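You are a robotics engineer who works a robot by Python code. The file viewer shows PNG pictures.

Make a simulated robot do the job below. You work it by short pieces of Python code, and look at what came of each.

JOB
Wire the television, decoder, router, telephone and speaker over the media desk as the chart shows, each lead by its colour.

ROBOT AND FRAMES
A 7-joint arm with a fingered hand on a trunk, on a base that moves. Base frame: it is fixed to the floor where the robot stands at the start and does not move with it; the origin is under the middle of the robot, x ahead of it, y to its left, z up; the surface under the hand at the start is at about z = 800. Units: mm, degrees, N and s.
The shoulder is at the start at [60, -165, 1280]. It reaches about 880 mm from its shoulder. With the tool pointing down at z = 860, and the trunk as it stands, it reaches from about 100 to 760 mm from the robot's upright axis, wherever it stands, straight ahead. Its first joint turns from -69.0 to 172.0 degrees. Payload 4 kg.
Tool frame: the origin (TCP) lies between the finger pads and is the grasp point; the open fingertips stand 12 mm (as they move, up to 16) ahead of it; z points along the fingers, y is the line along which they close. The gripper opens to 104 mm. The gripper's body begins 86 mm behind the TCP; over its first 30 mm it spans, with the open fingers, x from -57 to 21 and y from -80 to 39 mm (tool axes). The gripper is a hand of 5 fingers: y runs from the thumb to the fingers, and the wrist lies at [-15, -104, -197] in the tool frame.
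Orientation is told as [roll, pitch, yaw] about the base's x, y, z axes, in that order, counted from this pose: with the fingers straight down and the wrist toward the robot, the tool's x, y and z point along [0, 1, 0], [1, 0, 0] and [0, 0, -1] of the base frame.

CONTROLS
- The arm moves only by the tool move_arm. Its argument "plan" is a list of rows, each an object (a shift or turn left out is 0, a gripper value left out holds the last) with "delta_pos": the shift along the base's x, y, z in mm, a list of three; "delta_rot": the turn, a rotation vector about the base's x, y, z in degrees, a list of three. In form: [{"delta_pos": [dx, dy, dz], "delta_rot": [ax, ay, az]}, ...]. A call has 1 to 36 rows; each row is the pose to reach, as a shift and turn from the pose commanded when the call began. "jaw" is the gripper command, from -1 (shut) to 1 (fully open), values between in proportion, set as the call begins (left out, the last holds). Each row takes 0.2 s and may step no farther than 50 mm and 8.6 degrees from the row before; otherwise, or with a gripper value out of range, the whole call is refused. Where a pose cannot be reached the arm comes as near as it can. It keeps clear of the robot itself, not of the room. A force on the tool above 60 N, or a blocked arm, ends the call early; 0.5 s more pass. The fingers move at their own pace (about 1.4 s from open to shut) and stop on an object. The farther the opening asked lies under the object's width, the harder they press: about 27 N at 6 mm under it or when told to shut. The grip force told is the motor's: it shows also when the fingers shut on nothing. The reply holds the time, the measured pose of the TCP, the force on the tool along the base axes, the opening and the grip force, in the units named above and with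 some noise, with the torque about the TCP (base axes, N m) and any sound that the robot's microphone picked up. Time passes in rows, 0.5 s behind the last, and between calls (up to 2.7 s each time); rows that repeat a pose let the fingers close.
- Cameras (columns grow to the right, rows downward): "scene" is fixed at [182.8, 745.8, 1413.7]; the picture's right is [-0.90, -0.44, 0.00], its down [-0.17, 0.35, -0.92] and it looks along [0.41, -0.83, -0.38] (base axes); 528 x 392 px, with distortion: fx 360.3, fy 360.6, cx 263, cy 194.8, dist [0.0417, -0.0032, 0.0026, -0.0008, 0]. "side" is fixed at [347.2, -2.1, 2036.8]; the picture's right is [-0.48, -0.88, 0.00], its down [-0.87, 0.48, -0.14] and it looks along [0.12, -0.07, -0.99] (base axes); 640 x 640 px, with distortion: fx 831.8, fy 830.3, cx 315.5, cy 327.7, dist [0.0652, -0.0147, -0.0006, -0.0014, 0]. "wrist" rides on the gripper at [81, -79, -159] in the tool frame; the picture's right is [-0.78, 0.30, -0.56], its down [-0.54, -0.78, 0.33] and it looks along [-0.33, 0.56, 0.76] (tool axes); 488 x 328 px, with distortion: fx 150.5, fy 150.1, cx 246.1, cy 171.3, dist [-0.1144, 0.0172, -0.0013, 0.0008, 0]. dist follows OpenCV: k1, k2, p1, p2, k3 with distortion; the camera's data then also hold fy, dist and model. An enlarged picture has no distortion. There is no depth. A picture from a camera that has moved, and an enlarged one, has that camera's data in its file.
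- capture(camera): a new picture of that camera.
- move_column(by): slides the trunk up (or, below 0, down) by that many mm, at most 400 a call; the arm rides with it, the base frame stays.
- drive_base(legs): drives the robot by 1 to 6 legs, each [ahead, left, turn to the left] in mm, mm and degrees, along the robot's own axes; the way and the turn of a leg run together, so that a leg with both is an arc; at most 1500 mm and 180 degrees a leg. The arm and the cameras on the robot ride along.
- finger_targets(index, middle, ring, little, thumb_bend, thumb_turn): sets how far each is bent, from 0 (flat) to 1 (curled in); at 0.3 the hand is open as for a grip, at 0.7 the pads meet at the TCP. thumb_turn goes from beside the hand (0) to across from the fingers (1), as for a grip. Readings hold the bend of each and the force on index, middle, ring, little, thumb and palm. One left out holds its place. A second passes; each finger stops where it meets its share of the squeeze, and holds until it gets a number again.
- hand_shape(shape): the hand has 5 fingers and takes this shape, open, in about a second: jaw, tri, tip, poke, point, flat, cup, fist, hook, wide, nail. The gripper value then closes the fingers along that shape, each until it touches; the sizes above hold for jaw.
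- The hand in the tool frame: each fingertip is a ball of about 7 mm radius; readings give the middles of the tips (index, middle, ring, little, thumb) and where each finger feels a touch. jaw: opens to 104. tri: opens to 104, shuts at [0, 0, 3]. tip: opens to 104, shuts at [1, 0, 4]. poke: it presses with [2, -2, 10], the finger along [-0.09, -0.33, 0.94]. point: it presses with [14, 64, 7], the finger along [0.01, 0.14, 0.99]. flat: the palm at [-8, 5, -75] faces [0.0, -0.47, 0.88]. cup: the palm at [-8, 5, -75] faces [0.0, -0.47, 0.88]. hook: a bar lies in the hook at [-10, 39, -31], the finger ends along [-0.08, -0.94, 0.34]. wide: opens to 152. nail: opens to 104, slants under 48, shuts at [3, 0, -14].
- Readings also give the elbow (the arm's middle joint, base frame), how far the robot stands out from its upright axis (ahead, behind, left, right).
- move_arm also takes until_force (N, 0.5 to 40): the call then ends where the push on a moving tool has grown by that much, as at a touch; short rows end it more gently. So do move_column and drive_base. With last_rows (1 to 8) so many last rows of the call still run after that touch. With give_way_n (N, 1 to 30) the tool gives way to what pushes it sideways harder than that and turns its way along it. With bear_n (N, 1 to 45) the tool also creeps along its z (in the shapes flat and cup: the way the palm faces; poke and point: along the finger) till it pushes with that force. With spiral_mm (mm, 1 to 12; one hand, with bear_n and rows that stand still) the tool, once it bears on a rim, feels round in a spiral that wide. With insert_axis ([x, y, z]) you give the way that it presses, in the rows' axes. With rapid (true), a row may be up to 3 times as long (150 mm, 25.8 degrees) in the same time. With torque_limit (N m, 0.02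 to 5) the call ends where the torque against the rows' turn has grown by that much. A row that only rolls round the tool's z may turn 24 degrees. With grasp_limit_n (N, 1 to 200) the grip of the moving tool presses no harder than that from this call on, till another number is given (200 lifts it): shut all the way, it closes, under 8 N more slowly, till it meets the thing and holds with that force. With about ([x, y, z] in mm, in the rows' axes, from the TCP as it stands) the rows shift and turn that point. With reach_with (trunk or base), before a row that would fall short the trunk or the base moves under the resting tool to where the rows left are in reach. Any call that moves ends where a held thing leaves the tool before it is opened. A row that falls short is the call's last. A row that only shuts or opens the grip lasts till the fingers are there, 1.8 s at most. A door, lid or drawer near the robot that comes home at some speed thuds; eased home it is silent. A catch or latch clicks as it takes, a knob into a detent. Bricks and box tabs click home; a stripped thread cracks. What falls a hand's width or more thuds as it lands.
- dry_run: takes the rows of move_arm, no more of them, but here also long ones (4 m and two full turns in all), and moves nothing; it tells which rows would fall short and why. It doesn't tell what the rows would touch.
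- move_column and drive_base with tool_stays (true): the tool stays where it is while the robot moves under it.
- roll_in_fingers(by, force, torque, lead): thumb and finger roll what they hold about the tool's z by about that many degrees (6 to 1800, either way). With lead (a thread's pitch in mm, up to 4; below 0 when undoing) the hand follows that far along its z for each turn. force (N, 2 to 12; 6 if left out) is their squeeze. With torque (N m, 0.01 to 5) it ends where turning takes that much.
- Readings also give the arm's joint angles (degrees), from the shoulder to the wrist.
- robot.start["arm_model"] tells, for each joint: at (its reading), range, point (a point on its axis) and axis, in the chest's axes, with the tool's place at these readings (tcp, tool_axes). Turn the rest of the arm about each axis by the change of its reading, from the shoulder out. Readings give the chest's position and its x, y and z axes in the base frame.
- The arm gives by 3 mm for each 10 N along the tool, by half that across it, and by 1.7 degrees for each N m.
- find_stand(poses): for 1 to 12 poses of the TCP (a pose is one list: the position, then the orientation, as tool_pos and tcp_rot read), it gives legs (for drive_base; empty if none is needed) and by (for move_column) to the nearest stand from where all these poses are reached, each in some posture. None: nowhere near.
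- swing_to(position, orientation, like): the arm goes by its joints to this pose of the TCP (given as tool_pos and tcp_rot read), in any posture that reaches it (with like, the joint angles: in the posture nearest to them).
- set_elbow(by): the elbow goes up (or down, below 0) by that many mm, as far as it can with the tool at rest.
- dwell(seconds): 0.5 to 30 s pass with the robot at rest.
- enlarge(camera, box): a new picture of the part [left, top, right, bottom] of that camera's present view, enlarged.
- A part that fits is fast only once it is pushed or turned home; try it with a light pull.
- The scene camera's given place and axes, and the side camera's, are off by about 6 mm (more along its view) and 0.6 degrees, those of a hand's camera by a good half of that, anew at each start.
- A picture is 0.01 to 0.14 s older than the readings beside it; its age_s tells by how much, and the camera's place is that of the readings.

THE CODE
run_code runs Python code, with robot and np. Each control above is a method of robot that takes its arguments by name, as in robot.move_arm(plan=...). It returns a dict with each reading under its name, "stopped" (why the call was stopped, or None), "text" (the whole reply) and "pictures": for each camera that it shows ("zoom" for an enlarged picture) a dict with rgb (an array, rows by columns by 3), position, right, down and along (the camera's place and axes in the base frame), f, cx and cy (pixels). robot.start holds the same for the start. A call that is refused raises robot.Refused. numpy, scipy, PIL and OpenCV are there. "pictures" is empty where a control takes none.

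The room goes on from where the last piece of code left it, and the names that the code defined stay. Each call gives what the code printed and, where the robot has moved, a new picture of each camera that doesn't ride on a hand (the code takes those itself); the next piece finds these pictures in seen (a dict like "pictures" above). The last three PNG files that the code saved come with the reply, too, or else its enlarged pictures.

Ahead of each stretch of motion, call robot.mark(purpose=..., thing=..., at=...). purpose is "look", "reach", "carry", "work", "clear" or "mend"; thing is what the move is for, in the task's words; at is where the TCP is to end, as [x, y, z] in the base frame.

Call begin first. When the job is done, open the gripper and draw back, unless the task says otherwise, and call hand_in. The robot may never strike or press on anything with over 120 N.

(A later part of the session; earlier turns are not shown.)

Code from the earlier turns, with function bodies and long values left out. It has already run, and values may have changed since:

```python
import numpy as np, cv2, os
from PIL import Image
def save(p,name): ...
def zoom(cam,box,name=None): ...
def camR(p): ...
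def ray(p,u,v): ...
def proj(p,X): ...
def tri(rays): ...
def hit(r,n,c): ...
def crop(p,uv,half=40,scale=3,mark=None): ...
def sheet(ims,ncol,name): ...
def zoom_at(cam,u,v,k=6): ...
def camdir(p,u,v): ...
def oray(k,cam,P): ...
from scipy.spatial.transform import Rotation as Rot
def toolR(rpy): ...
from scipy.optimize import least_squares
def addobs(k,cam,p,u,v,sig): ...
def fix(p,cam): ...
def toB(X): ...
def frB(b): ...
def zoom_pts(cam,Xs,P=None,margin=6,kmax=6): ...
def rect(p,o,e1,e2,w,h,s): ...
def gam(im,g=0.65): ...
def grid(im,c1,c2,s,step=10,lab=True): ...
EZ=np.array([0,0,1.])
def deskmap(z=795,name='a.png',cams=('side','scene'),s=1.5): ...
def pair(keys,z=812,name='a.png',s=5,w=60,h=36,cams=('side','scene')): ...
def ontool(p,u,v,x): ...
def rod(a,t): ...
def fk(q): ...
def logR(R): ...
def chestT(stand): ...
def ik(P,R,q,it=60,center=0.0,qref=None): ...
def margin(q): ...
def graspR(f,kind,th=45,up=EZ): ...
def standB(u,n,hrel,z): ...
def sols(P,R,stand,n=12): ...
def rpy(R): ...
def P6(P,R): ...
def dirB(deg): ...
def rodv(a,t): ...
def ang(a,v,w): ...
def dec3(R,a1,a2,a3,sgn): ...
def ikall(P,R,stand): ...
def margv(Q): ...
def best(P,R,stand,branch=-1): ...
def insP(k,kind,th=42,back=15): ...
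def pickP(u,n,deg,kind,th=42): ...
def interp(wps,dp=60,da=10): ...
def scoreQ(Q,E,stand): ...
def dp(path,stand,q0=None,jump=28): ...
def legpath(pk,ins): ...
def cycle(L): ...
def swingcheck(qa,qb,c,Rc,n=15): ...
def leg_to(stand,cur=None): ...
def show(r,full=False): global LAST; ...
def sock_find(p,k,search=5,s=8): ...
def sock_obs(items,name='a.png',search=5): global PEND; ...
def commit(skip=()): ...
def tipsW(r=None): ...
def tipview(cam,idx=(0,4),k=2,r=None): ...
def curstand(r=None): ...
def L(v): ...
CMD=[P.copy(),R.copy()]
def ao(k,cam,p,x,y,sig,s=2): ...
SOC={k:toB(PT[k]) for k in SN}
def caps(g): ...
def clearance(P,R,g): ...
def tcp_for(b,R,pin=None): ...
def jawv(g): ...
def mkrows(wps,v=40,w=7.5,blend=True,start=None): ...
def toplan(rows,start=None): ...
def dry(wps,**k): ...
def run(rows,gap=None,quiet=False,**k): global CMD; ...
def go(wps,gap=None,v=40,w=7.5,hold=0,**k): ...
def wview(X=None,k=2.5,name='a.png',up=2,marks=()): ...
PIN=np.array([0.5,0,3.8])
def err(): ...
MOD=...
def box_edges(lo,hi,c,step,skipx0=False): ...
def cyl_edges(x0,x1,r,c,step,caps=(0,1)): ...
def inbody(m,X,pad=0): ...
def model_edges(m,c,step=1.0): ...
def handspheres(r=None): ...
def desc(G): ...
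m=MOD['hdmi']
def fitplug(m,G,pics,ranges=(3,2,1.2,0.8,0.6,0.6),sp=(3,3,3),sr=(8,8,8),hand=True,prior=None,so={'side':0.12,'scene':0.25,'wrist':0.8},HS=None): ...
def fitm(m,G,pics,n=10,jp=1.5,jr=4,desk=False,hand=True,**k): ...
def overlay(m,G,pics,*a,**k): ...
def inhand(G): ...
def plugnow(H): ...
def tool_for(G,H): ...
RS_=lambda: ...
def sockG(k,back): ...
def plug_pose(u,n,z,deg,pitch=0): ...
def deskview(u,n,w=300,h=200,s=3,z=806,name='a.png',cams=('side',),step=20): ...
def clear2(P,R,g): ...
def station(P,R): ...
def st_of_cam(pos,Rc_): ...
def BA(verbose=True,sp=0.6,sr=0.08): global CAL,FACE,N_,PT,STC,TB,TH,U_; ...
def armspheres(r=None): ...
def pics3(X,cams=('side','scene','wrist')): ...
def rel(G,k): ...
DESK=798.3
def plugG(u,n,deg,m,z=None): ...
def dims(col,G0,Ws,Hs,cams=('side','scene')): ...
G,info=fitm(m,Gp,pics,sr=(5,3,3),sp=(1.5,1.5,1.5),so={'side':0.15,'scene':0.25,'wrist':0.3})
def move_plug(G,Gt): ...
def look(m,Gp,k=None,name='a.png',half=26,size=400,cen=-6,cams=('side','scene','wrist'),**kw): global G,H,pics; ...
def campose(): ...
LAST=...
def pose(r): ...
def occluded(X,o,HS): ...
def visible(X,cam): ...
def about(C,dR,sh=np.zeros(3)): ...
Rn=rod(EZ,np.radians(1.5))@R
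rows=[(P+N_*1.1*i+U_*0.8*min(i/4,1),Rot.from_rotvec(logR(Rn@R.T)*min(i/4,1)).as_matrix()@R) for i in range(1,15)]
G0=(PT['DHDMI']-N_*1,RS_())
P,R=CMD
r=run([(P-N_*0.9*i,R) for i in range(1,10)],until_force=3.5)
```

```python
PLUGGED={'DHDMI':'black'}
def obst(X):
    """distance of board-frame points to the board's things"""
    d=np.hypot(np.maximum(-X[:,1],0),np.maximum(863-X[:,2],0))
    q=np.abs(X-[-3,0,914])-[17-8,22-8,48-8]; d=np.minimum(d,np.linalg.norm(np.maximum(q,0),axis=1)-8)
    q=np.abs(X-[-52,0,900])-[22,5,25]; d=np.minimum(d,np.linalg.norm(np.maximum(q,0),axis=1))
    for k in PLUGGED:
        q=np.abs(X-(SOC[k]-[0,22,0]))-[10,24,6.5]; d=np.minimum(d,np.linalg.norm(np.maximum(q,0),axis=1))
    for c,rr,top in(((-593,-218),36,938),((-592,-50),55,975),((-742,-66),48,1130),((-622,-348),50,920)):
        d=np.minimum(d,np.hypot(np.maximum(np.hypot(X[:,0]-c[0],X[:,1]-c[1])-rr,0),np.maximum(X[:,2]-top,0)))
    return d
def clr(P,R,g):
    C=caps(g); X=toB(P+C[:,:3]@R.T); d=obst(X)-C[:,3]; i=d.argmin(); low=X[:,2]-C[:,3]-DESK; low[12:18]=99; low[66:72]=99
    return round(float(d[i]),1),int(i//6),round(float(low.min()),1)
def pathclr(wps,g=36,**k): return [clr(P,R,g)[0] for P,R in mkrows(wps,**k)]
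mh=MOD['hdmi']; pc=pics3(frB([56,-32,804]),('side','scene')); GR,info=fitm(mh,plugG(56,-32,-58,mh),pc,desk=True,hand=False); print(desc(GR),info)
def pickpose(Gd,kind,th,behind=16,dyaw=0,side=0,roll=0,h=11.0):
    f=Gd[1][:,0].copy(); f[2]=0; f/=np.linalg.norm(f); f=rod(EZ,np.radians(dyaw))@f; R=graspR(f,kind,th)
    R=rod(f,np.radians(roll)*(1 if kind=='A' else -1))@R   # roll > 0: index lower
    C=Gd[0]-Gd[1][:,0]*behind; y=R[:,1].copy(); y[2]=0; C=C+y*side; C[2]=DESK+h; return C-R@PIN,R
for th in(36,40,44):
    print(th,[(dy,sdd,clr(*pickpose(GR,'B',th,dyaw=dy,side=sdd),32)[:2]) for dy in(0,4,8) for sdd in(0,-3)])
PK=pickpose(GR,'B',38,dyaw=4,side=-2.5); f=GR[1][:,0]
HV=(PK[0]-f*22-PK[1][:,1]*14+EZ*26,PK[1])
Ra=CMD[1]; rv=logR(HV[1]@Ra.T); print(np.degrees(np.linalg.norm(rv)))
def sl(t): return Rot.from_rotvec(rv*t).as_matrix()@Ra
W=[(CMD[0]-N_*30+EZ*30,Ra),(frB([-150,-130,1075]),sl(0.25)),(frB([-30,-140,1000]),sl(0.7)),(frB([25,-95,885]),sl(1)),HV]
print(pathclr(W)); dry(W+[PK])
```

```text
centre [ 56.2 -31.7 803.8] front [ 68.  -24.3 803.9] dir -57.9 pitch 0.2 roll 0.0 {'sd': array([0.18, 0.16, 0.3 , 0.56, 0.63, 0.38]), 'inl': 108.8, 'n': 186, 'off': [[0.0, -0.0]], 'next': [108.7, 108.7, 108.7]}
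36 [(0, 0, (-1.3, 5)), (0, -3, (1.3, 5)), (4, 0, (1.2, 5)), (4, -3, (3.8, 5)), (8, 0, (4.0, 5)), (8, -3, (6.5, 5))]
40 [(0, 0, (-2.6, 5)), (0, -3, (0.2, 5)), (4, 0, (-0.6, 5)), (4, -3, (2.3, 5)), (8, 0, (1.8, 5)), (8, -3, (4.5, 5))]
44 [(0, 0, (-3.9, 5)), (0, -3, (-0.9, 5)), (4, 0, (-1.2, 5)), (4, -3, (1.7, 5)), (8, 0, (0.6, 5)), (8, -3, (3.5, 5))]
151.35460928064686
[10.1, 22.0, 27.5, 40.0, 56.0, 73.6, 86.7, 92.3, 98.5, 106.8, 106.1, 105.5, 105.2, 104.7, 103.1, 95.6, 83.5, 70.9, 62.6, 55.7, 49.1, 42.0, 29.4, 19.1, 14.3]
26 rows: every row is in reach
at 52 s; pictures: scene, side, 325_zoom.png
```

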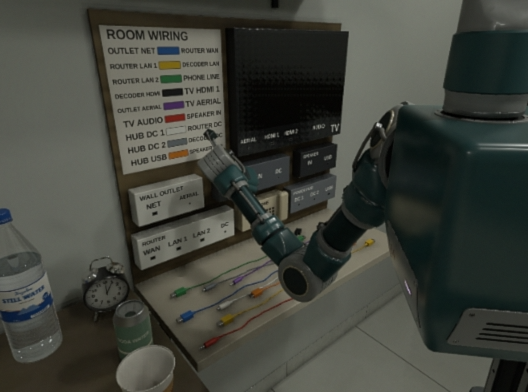

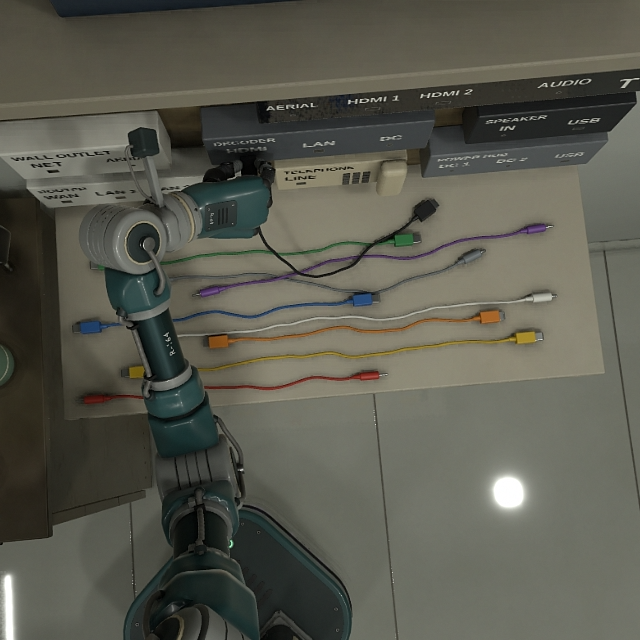

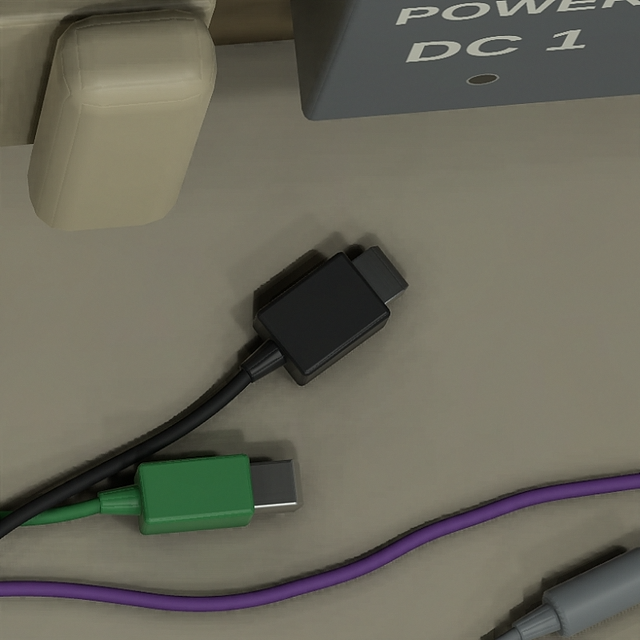

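```python
PK=pickpose(GR,'B',36,dyaw=6,side=-3); f=GR[1][:,0]
print([clr(PK[0]+EZ*dz-N_*dn,PK[1],32)[:2] for dz,dn in((0,0),(5,0),(10,0),(14,2),(16,8),(22,20))])
HV=(PK[0]-N_*14+EZ*19,PK[1]); rv=logR(HV[1]@Ra.T)
robot.mark(purpose='clear',thing='black plug in DECODER HDMI',at=L(CMD[0]-N_*30+EZ*30))
r=run([tuple(CMD)]*2+mkrows([(CMD[0]-N_*28+EZ*30,Ra)],v=14),gap=32)
robot.mark(purpose='reach',thing='black lead, second plug',at=L(PK[0]))
W=[(frB([-150,-125,1078]),sl(0.25)),(frB([-30,-140,1000]),sl(0.7)),(frB([35,-95,880]),sl(1)),HV]
print(min(pathclr(W)))
r=go(W,w=8); print(r['fingertips'][0],r['fingertips'][4])
pc=pics3(GR[0]-f*10); GR,info=fitm(mh,GR,pc,desk=True); print(desc(GR),info); overlay(mh,GR,pc,half=50,size=500,marks=list(tipsW()[[0,4]]))
p=zoom_pts('side',[frB([20,-30,860])],kmax=4.5); Image.fromarray(gam(p['rgb'])).save('b.png')
wview(frB([40,-30,840]),3,name='c.png')
```

```text
[(5.1, 5), (3.9, 5), (2.8, 5), (4.1, 5), (9.2, 5), (17.4, 3)]
   (off by [-0.04  1.54 -2.6 ] 0.7 deg)
t 55.0 stop: None | B [-193.   -40.7 1051.1] F(u,n,z) [-0.3 -0.8 -0.2] gap 33.8 grip 0.0 q [22, 13, 32, 108, -53, -101, 100] elb [-287. -407.  984.]
   > joints allow a turn about the tool's z of: [260.0, -140.0]
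13.7
   (off by [-0.12 -0.13 -4.64] 0.6 deg)
t 60.5 stop: None | B [ 54.  -51.  826.3] F(u,n,z) [-0.4  1.   0.5] gap 33.8 grip 0.0 q [-44, 41, 34, 80, -13, -16, 13] elb [  23. -516. 1089.]
   > joints allow a turn about the tool's z of: [350.0, -30.0]
[-0.4, 24.3, 4.2] [-0.6, -24.1, 2.5]
centre [ 56.2 -31.9 804.2] front [ 67.9 -24.3 804.2] dir -57.2 pitch 0.1 roll 0.0 {'sd': array([0.18, 0.15, 0.24, 0.43, 0.41, 0.42]), 'inl': 158.1, 'n': 362, 'off': [[0.0, 0.0], [-0.1, -0.1], [1.7, -0.2]], 'next': [157.8, 157.1, 156.5]}
at 61 s; pictures: scene, side, a.png, b.png, c.png
```

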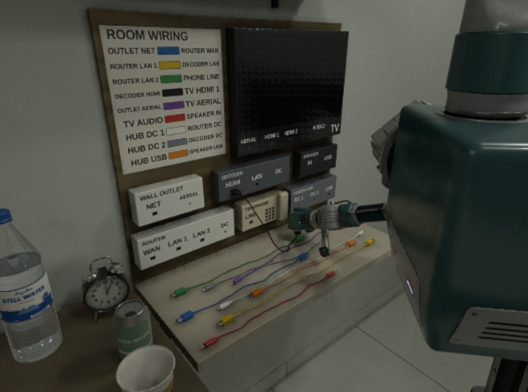

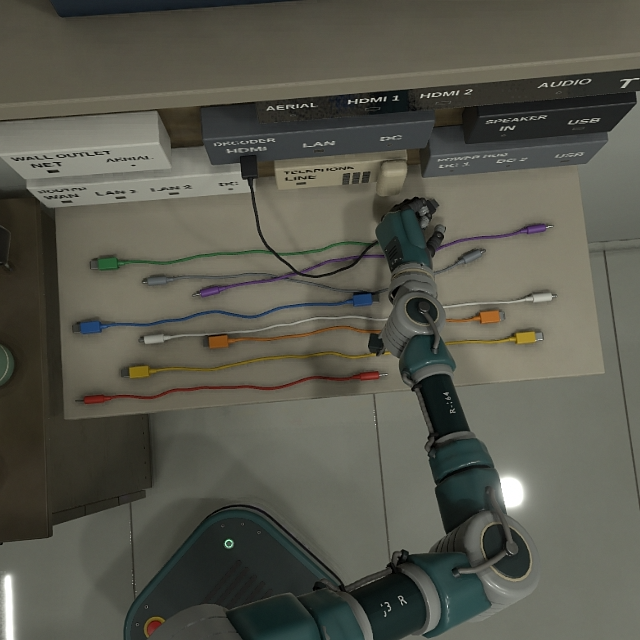

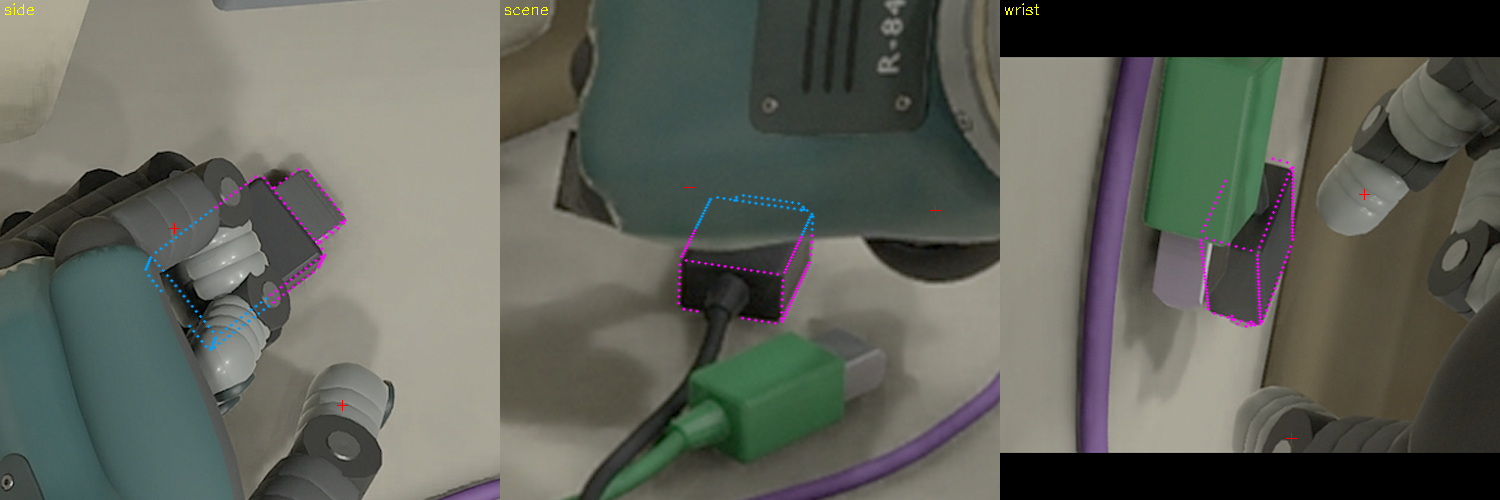

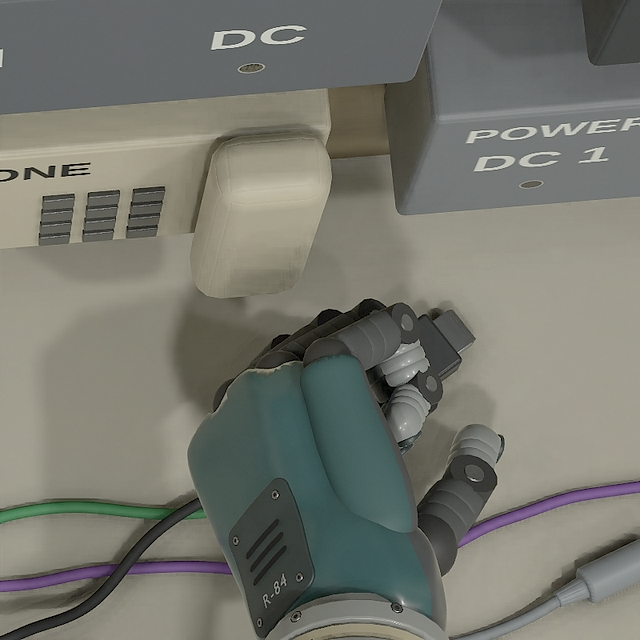

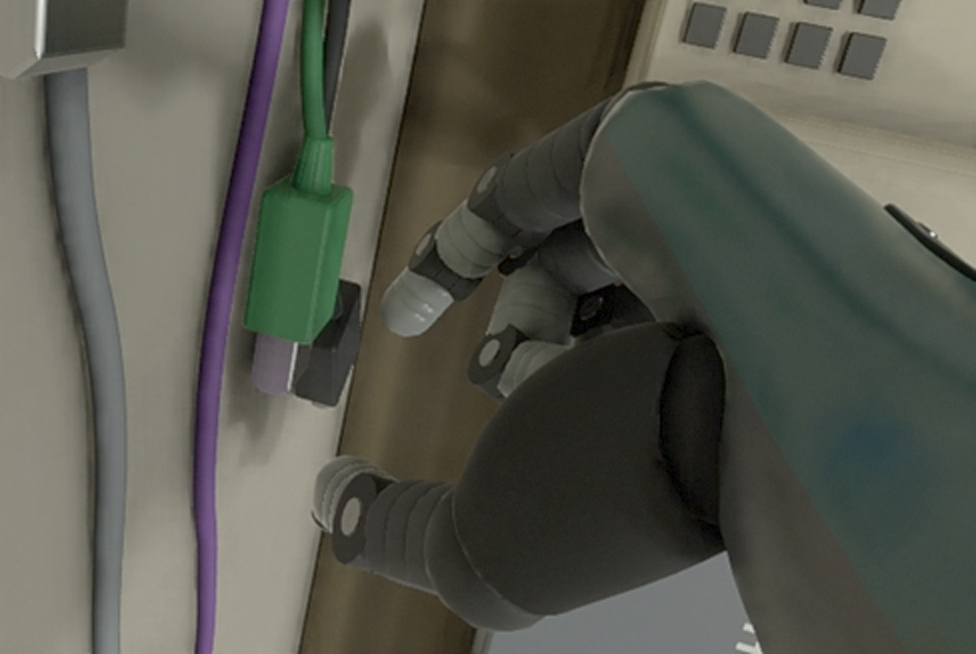

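```python
def cmd_true():
    d=robot.dry_run(plan=[{'delta_pos':[0,0,0],'delta_rot':[0,0,0]}]); T=np.array(d['fingertips at the last pose, as now bent (base frame)']); return (T-np.array(LAST['fingertips'])@CMD[1].T).mean(0)
print('dry',toB(cmd_true()),'mine',toB(CMD[0]),'read',toB(pose(LAST)[0]),'cam',toB(campose()[0]),np.degrees(logR(pose(LAST)[1]@CMD[1].T)))
def sync():
    global CMD; P,R=pose(LAST); CMD=[P,R]
sync()
PK=pickpose(GR,'B',36,dyaw=3,side=-2,roll=2); print(clr(*PK,33),clr(PK[0]+EZ*12,PK[1],33))
W=[(PK[0]+EZ*14-N_*2,PK[1]),(PK[0]+EZ*3.5,PK[1])]
rows=mkrows(W,v=6)+[(PK[0]+EZ*(3.5-0.8*i),PK[1]) for i in range(1,10)]
r=run(rows,until_force=2.0); print(r['finger forces'],toB(tipsW()[[0,4]])); print('tips in plug frame',(tipsW()[[0,4]]-GR[0])@GR[1])
wview(GR[0]-f*14,6,name='c.png')
p=zoom_pts('side',[frB([30,-30,840])],kmax=5.5); Image.fromarray(gam(p['rgb'])).save('b.png')
```

```text
dry [ 53.83 -50.39 828.39] mine [ 54.11 -50.86 830.94] read [ 53.99 -50.99 826.3 ] cam [ 55.1  -49.1  825.97] [-0.34 -0.29  0.41]
(1.8, 5, 6.7) (-0.9, 5, 18.7)
   (resynced, off by 18.0 mm 0.5 deg)
t 61.9 stop: stopped in row 4: the force on the tool changed by as much as was asked; the commanded pose now lies on the row's line, as far along as the tool got | B [ 55.6 -41.5 825.3] F(u,n,z) [ 0.6 -1.3 -0.7] gap 33.8 grip 0.0 q [-43, 45, 32, 79, -10, -21, 13] elb [  29. -499. 1098.]
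   > joints allow a turn about the tool's z of: [350.0, -30.0]
   > stopped in row 4: the force on the tool changed by as much as was asked; the commanded pose now lies on the row's line, as far along as the tool got
[0.0, 0.0, 0.0, 0.1, 0.0, 0.1] [[ 45.44 -20.97 822.17]
 [ 71.8  -59.58 825.12]]
tips in plug frame [[-17.05  15.02  17.96]
 [-15.79 -31.71  20.93]]
at 62 s; pictures: scene, side, c.png, b.png
```

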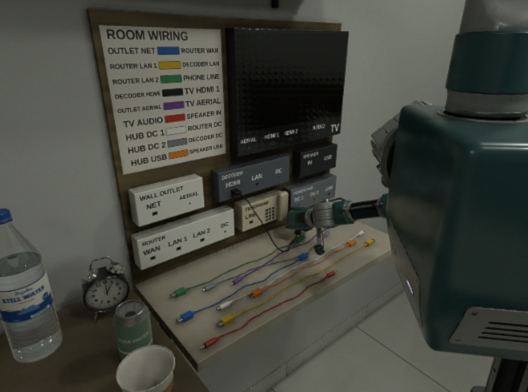

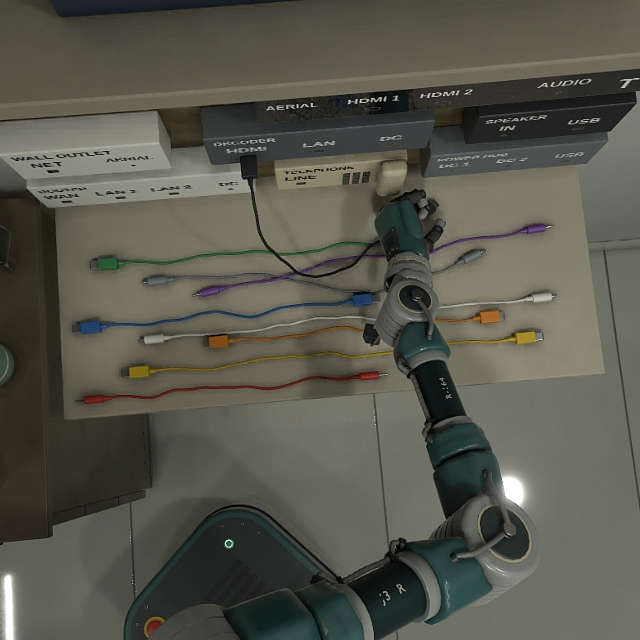

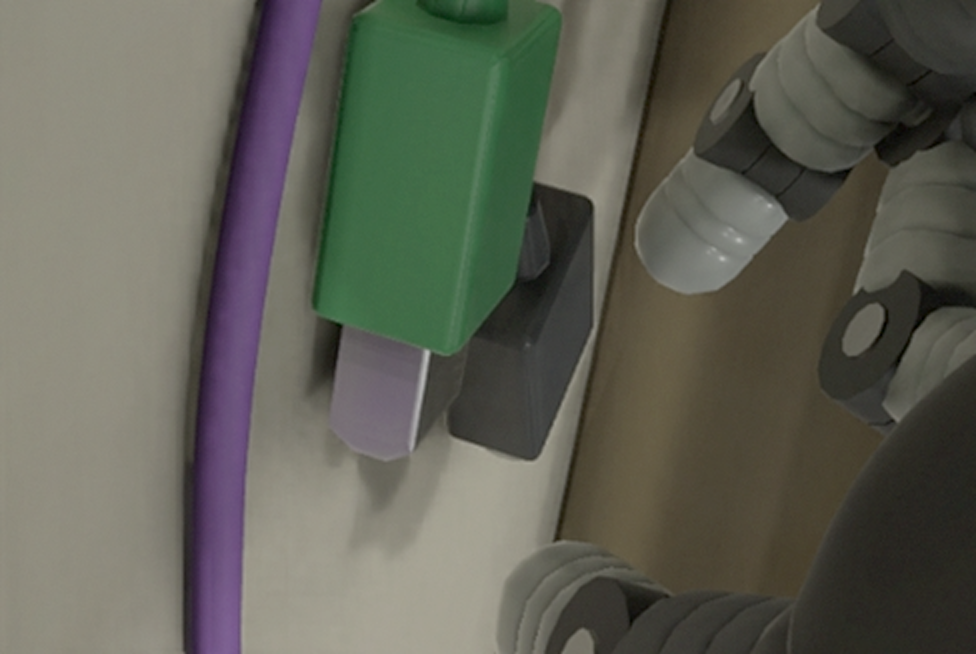

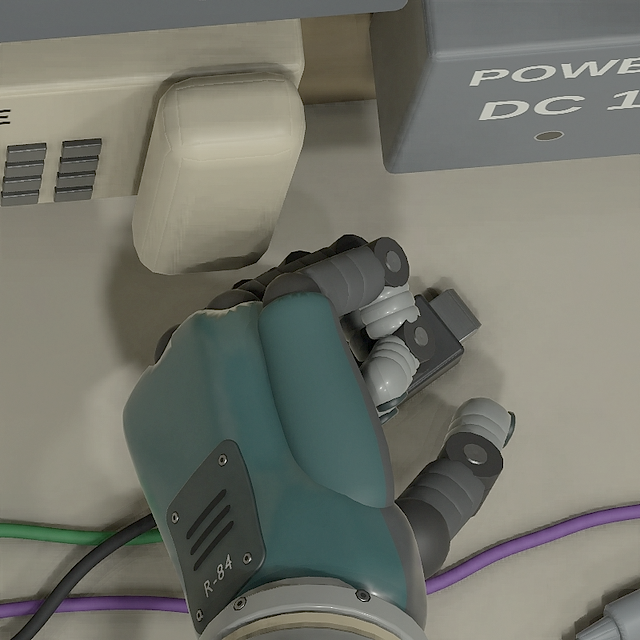

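```python
sync(); print(clr(*CMD,33))
PK=pickpose(GR,'B',36,behind=17,dyaw=4,side=-8,roll=2); print(clr(*PK,42),clr(PK[0]+EZ*12,PK[1],42))
r=run(mkrows([(PK[0]+EZ*3.5,PK[1])],v=3.5),gap=42)
P,R=CMD
r=run([(P-EZ*0.8*i,R) for i in range(1,12)],until_force=2.5); print(r['finger forces'],toB(tipsW()[[0,4]]),r['fingertips'][0],r['fingertips'][4]); print('tips in plug frame',(tipsW()[[0,4]]-GR[0])@GR[1])
wview(GR[0]-f*14,6,name='c.png')
p=zoom_pts('side',[frB([30,-30,840])],kmax=5.5); Image.fromarray(gam(p['rgb'])).save('b.png')
```

```text
(4.8, 5, 20.1)
(7.8, 5, 6.5) (5.4, 5, 18.5)
   (off by [-1.95 -0.74  0.06] 0.2 deg)
t 63.2 stop: None | B [ 54.2 -42.3 815.5] F(u,n,z) [-0.4  0.6 -1. ] gap 41.7 grip 0.0 q [-42, 44, 31, 78, -12, -19, 13] elb [  25. -500. 1094.]
   > joints allow a turn about the tool's z of: [340.0, -30.0]
   (resynced, off by 4.7 mm 0.3 deg)
t 65.8 stop: stopped in row 10: the force on the tool changed by as much as was asked; the commanded pose now lies on the row's line, as far along as the tool got | B [ 56.  -41.4 811.3] F(u,n,z) [-0.5  0.1  0.4] gap 39.7 grip 0.0 q [-41, 43, 31, 76, -12, -18, 13] elb [  20. -498. 1089.]
   > touch: [[3.2, 31.2, 13.2], -, -, -, -]
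   > joints allow a turn about the tool's z of: [340.0, -40.0]
   > stopped in row 10: the force on the tool changed by as much as was asked; the commanded pose now lies on the row's line, as far along as the tool got
[0.7, 0.1, 0.1, 0.1, 0.0, 0.0] [[ 42.01 -16.2  808.85]
 [ 75.05 -63.13 810.78]] [-1.0, 28.6, 4.0] [-0.2, -28.8, 2.7]
tips in plug frame [[-17.37  20.88   4.64]
 [-15.01 -36.46   6.59]]
at 66 s; pictures: scene, side, c.png, b.png
```

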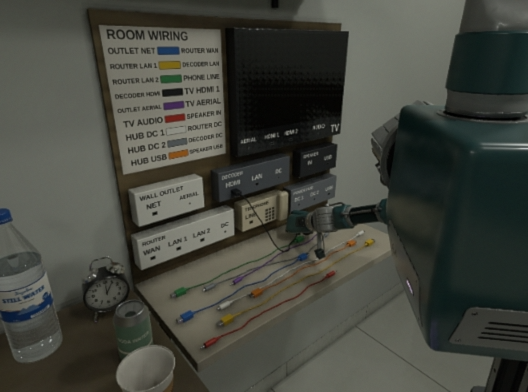

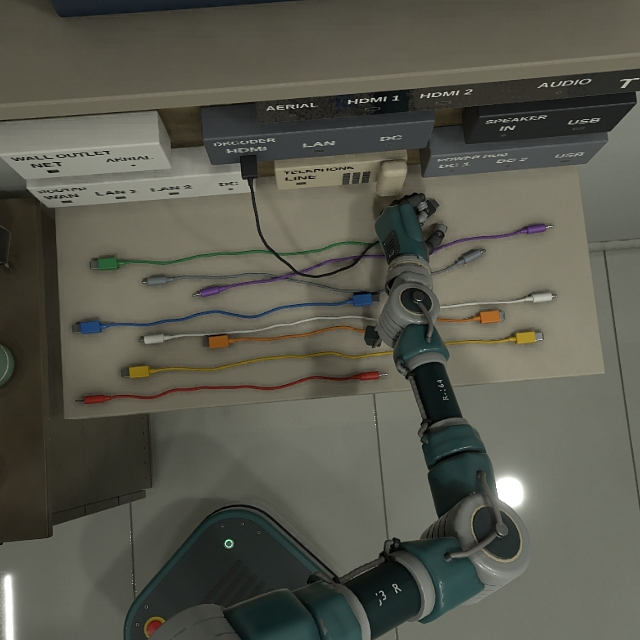

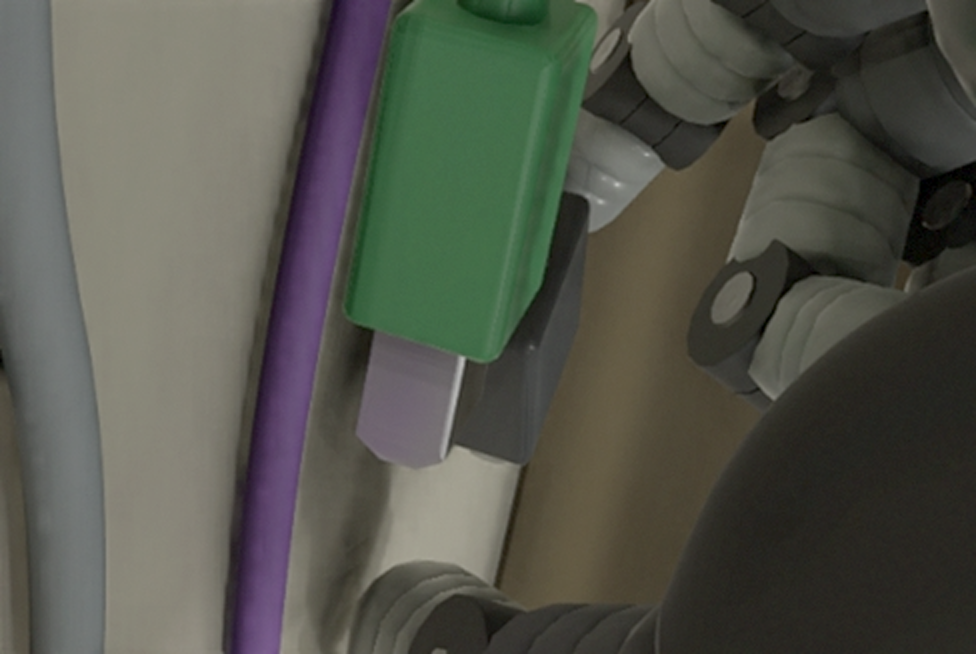

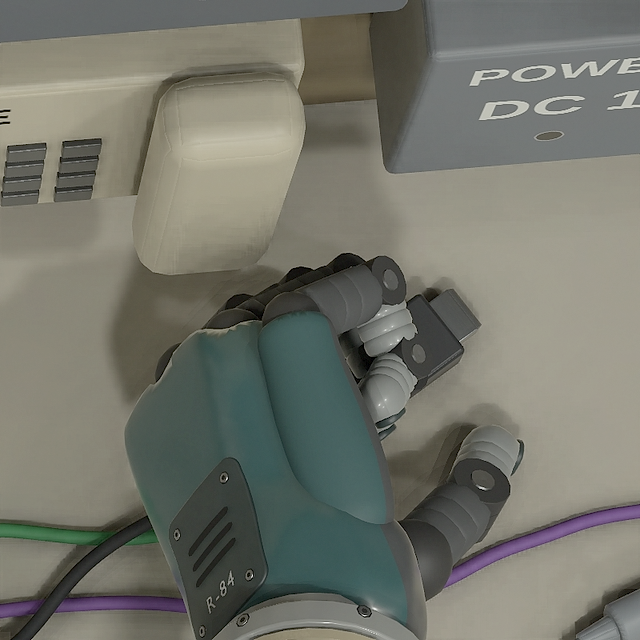

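```python
r=run([tuple(CMD)]*5,gap=0,grasp_limit_n=7); print(r['finger forces'],r['fingertips'][0],r['fingertips'][4])
Gp=(GR[0]-GR[1][:,1]*8,GR[1]); look(mh,Gp,None,half=35,cen=-10,sr=(2,2,10),sp=(3,3,0.5),n=16)
print('tips in plug frame',(tipsW()[[0,4]]-G[0])@G[1])
```

```text
t 68.2 stop: None | B [ 55.9 -41.3 811.7] F(u,n,z) [ 0.  -0.1  3.1] gap 13.7 grip 7.0 q [-41, 43, 31, 76, -12, -18, 13] elb [  21. -499. 1085.]
   > mean force: [0.33, 0.32, 1.93]
   > touch: [[1.7, 9.2, 6.6], -, -, -, [-0.3, -13.6, 3.1]]
   > joints allow a turn about the tool's z of: [340.0, -40.0]
[10.3, 0.1, 0.0, 0.0, 7.2, 0.0] [0.5, 12.8, 4.6] [-0.1, -19.2, 3.9]
centre [ 61.5 -40.6 803.3] front [ 73.8 -33.9 803.8] dir -61.5 pitch 2.1 roll 2.7 {'sd': array([0.2 , 0.19, 0.33, 0.93, 0.68, 0.43]), 'inl': 85.0, 'n': 267, 'off': [[-0.0, -0.0], [0.0, 0.0], [-0.2, -0.1]], 'next': [82.8, 80.5, 80.4]}
tips in plug frame [[-17.57  15.29   4.29]
 [-13.13 -16.25   7.51]]
at 68 s; pictures: scene, side, a.png
```

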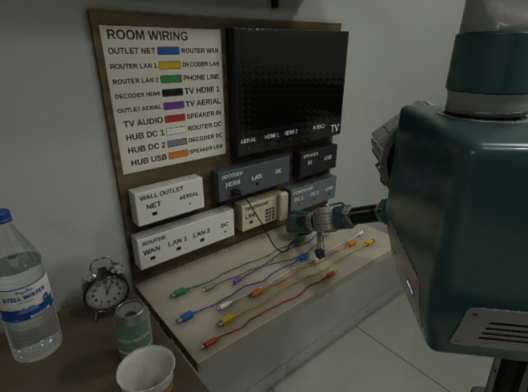

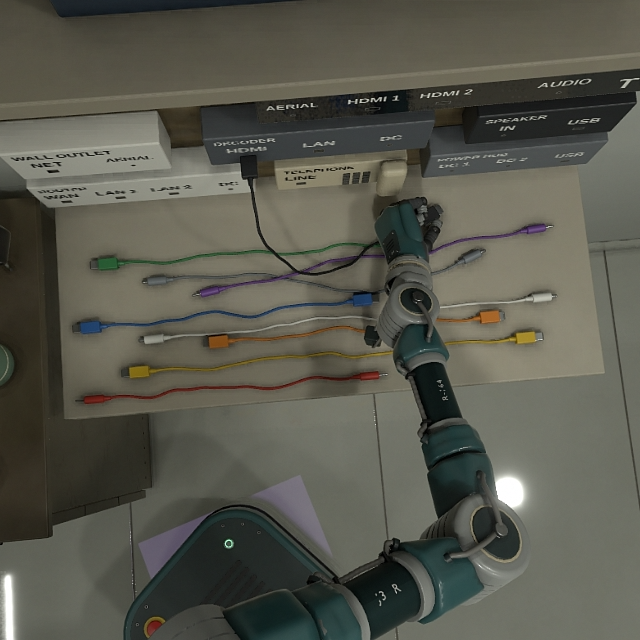

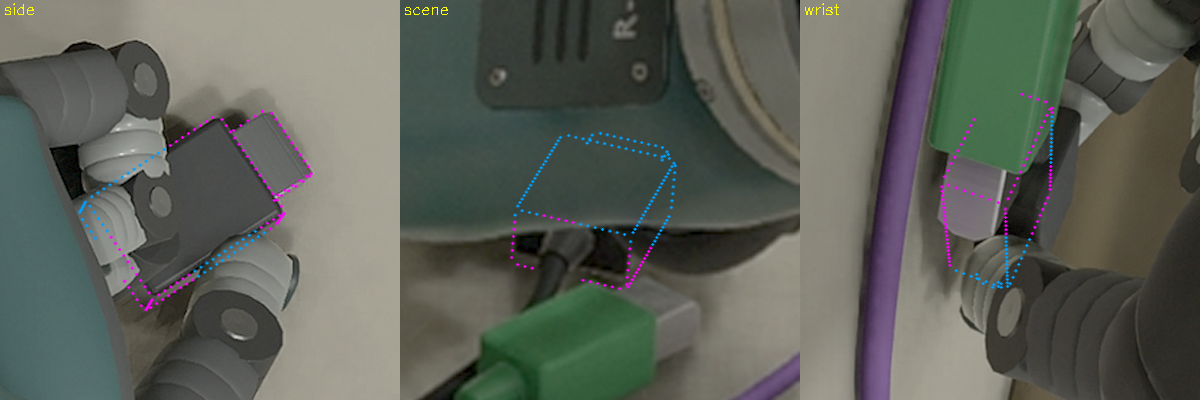

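```python
m=mh; H=inhand((G[0]+EZ*0.6,plugG(0,0,-61.5,m)[1]))
W=[(CMD[0]-N_*16+EZ*10,CMD[1]),(CMD[0]-N_*55+EZ*70,CMD[1]),tool_for(plug_pose(0,-95,1030,-25),H),tool_for(plug_pose(-38,-65,1125,-3),H),tool_for(sockG('HDMI1',36),H)]
print(pathclr(W,18)); ok=dry(W+[tool_for(sockG('HDMI1',-8),H)])
v,qq=dp(interp([tuple(CMD)]+W,80,12),curstand(),np.radians(LAST['joint angles'])); print(v,qq[-1].round())
robot.mark(purpose='carry',thing='black lead to TV HDMI 1',at=L(tool_for(sockG('HDMI1',0),H)[0]))
if ok:
    r=run([tuple(CMD)]*2+mkrows(W,v=32,w=7),gap=0,grasp_limit_n=200); print(r['finger forces'],r['fingertips'][0],r['fingertips'][4])
    look(m,plugnow(H),'HDMI1',sr=(5,8,5),sp=(2,2,2),n=20,half=34)
```

```text
[19.5, 32.9, 48.2, 56.3, 59.0, 63.2, 77.8, 90.8, 86.6, 79.7, 69.1, 52.2, 41.1]
14 rows: every row is in reach
29.631109099902424 [ -36.   49.   84.   89.   99.  -83. -115.]
   (off by [ 1.34  0.72 -0.23] 0.3 deg)
t 71.9 stop: None | B [ -43.7  -54.6 1140.1] F(u,n,z) [ 0.5 -0.6 -0.1] gap 11.2 grip 12.3 q [-46, 49, 85, 90, 106, -76, -115] elb [  45. -485. 1140.]
   > touch: [[1.7, 7.6, 3.4], -, -, -, [0.4, -13.2, 3.8]]
   > joints allow a turn about the tool's z of: [80.0, -100.0]
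[12.0, 0.0, 0.0, 0.1, 12.1, 0.0] [1.4, 12.0, 5.1] [0.9, -17.8, 3.6]
tip du 1.56 dn -26.80 dz -4.44 | yaw 0.3 pitch -11.7 roll 0.1 {'sd': array([0.32, 0.23, 0.31, 0.88, 0.49, 1.24]), 'inl': 63.7, 'n': 215, 'off': [[0.0, -0.0], [-0.0, -0.1], [-0.4, -0.2]], 'next': [61.3, 58.1, 56.7]}
at 72 s; pictures: scene, side, a.png
```

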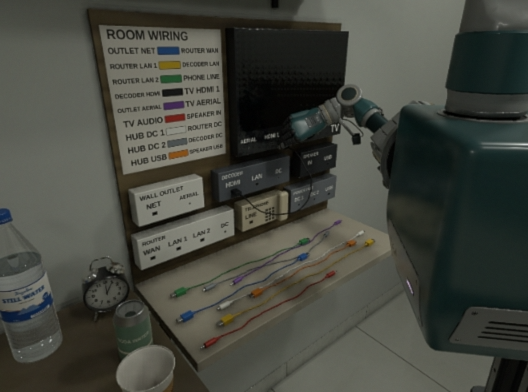

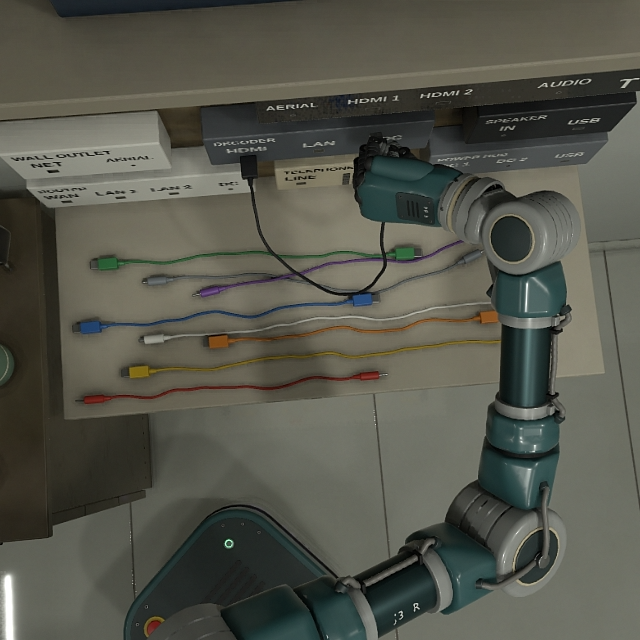

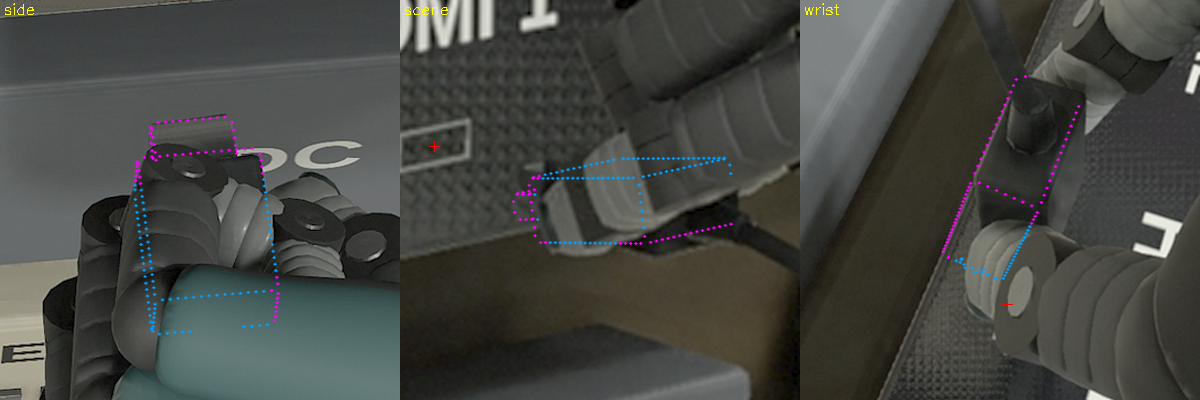

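```python
Gp=plugnow((np.array(H[0]),H[1]))
def big(pics,C,half=30,size=640,name='a.png',g=0.5,marks=()):
    ims=[];T=[]
    for p in pics:
        ppm=p['f']/((C-p['position'])@p['along']); k=size/2/half/ppm; c0=proj(p,C); A=np.array([[k,0,size/2-c0[0]*k],[0,k,size/2-c0[1]*k]])
        im=gam(cv2.warpAffine(p['rgb'],A,(size,size),flags=cv2.INTER_CUBIC),g); T.append((p,A))
        for M in marks: t=(proj(p,M)-c0)*k+size/2; cv2.drawMarker(im,(int(round(t[0])),int(round(t[1]))),(255,0,0),cv2.MARKER_CROSS,10,1)
        ims.append(im)
    sheet(ims,len(ims),name); return T
C=G[0]-G[1][:,0]*10
pics=pics3(C); T1=big(pics[:1],C,name='a.png',size=800); T2=big(pics[1:2],C,name='b.png',size=800,half=36); T3=big(pics[2:],C,name='c.png',size=800)
```

```text
at 73 s; pictures: a.png, b.png, c.png
```

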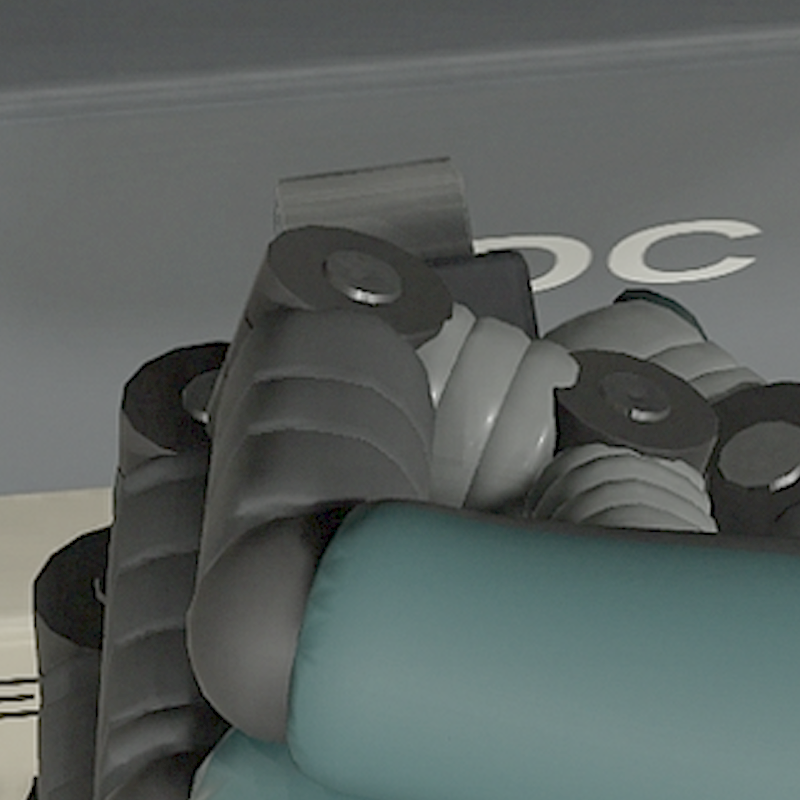

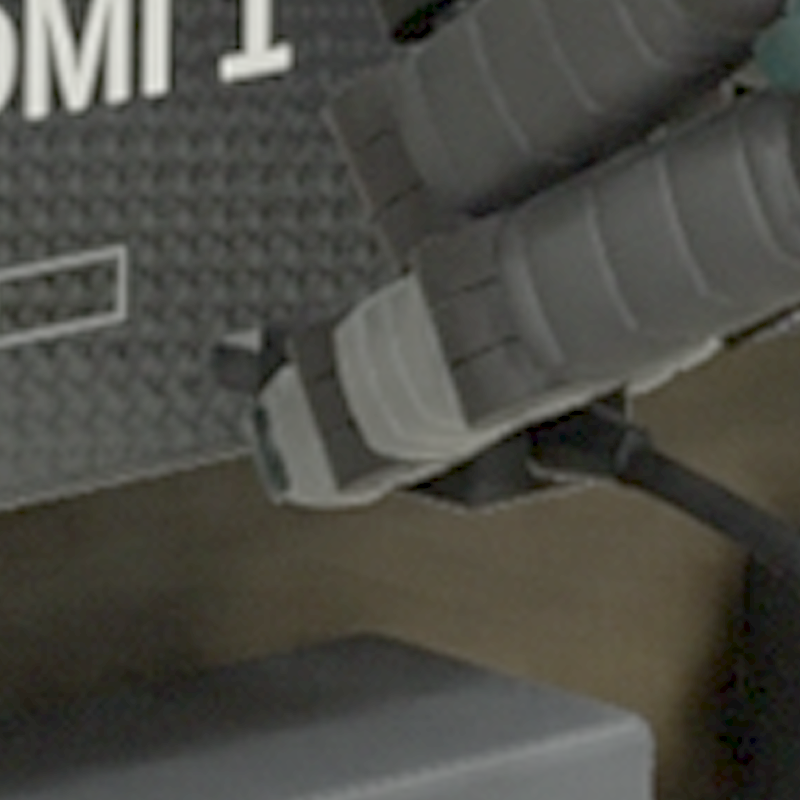

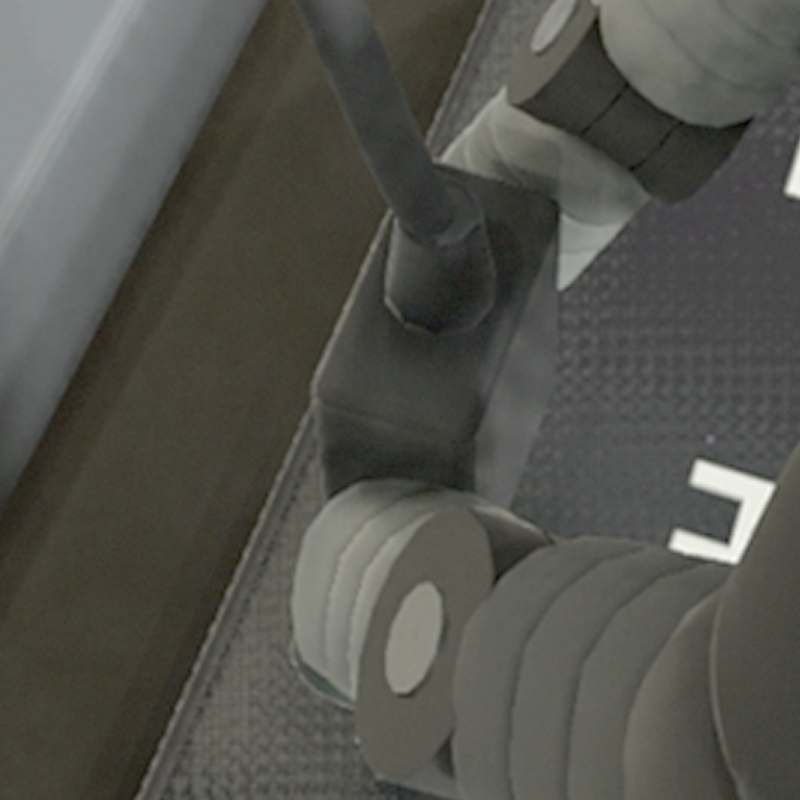

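```python
def manual(G0,obs,so={'side':0.15,'scene':0.2,'wrist':0.6}):
    """obs: ((picture,affine),(x,y),plug point, free axis or None, sigma mm)"""
    cams=sorted({o[0][0]['cam'] for o in obs})
    def res(x):
        R=G0[1]@Rot.from_rotvec(x[3:6]).as_matrix(); P=G0[0]+x[:3]; out=[]
        for (p,A),xy,X,ax,sg in obs:
            uv=(np.array(xy,float)-A[:,2])/A[0,0]; Xw=P+R@np.array(X,float); ppm=p['f']/((Xw-p['position'])@p['along']); i=cams.index(p['cam'])
            d=(proj(p,Xw)-uv)/ppm+x[6+2*i:8+2*i]
            if ax is not None: t=proj(p,Xw+R[:,ax])-proj(p,Xw); t/=np.linalg.norm(t); d=d-t*(t@d)
            out+=list(d/sg)
        return np.r_[out,x[:3]/5,x[3:6]/0.3,x[6:]/np.repeat([so[c] for c in cams],2)]
    s=least_squares(res,np.zeros(6+2*len(cams)),loss='soft_l1'); x=s.x; sd_=np.sqrt(np.diag(np.linalg.inv(s.jac.T@s.jac)))
    print('res',np.linalg.norm(res(x)[:2*len(obs)].reshape(-1,2),axis=1).round(1),'off',x[6:].round(1),'sd',sd_[:3].round(2),np.degrees(sd_[3:6]).round(1))
    return G0[0]+x[:3],G0[1]@Rot.from_rotvec(x[3:6]).as_matrix()
w,h=10.2,5.3
obs=[(T3[0],(313,398),(-27.7,-w,-h),None,.3),(T3[0],(476,438),(-27.7,-w,h),None,.4),(T3[0],(560,204),(-27.7,w,h),None,.3),(T3[0],(553,395),(-5,w,h),0,.3),(T3[0],(331,495),(-15,-w,-h),0,.3),(T3[0],(390,212),(-27.8,5,-h),1,.3),
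(T1[0],(279,180),(8.8,6.6,1.6),None,.4),(T1[0],(452,157),(8.8,-6.6,1.6),None,.4),(T1[0],(524,253),(-0.3,-w,h),None,.4),(T1[0],(538,338),(-6,-w,0),0,.4),
(T2[0],(472,509),(-27.7,w,-h),None,.3),(T2[0],(585,486),(-27.8,-5,-h),1,.3),(T2[0],(400,489),(-12,w,-h),0,.3),(T2[0],(628,452),(-38,0,0),None,.5),(T2[0],(217,355),(8.6,6.6,0),None,.7)]
Gm=manual(G,obs); print(rel(Gm,'HDMI1'))
G,info=fitplug(m,Gm,pics,ranges=(0.7,0.6,0.6),sr=(1.5,1.5,1.5),sp=(.5,.5,.5)); print(rel(G,'HDMI1'),info)
for p,o in zip(pics,info['off']): p['off']=np.array(o)*p['ppm']
overlay(m,G,pics,half=26,size=450); H=inhand(G); print('tips in plug frame',(tipsW()[[0,4]]-G[0])@G[1])
sock_obs([('HDMI1','wrist'),('HDMI1','side'),('HDMI1','scene'),('DLAN','wrist'),('DDC','wrist'),('TAER','wrist'),('LINE','wrist'),('RDC','wrist'),('OAER','wrist'),('LAN2','wrist'),('HDMI2','wrist'),('DC1','wrist')],name='c.png',search=6)
```

```text
res [0.9 1.8 2.4 0.2 0.8 0.9 0.3 0.5 0.6 1.8 0.4 1.4 0.4 2.1 0.2] off [-0.   0.1  0.   0.   1.8  1.7] sd [0.31 0.33 0.5 ] [1.1 0.7 0.8]
tip du 0.55 dn -28.26 dz 1.52 | yaw 3.1 pitch 1.6 roll -0.1
tip du 0.45 dn -28.13 dz 1.13 | yaw 3.3 pitch 0.5 roll -0.0 {'sd': array([0.21, 0.18, 0.27, 1.09, 0.42, 0.75]), 'inl': 56.6, 'n': 231, 'off': [[-0.0, -0.0], [0.0, 0.1], [-0.2, 0.0]]}
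tips in plug frame [[-15.12  14.77   1.64]
 [-13.34 -14.94   3.73]]
HDMI1 wrist du -2.00 dz 0.25 nc 0.71
HDMI1 side du 0.00 dz 0.12 nc 0.72
HDMI1 scene du -0.12 dz 0.12 nc 0.95
DLAN wrist du 1.12 dz 3.38 nc 0.98
DDC wrist du 0.12 dz 3.38 nc 0.97
TAER wrist du -2.88 dz 4.38 nc 0.71
LINE wrist du 1.50 dz 4.50 nc 1.00
RDC wrist du 2.88 dz 4.62 nc 1.00
OAER wrist du 4.00 dz 3.00 nc 1.00
LAN2 wrist du 3.75 dz 4.38 nc 1.00
HDMI2 wrist du -0.62 dz 2.25 nc 0.98
DC1 wrist du -0.62 dz 4.50 nc 0.99
at 73 s; pictures: a.png, c.png
```

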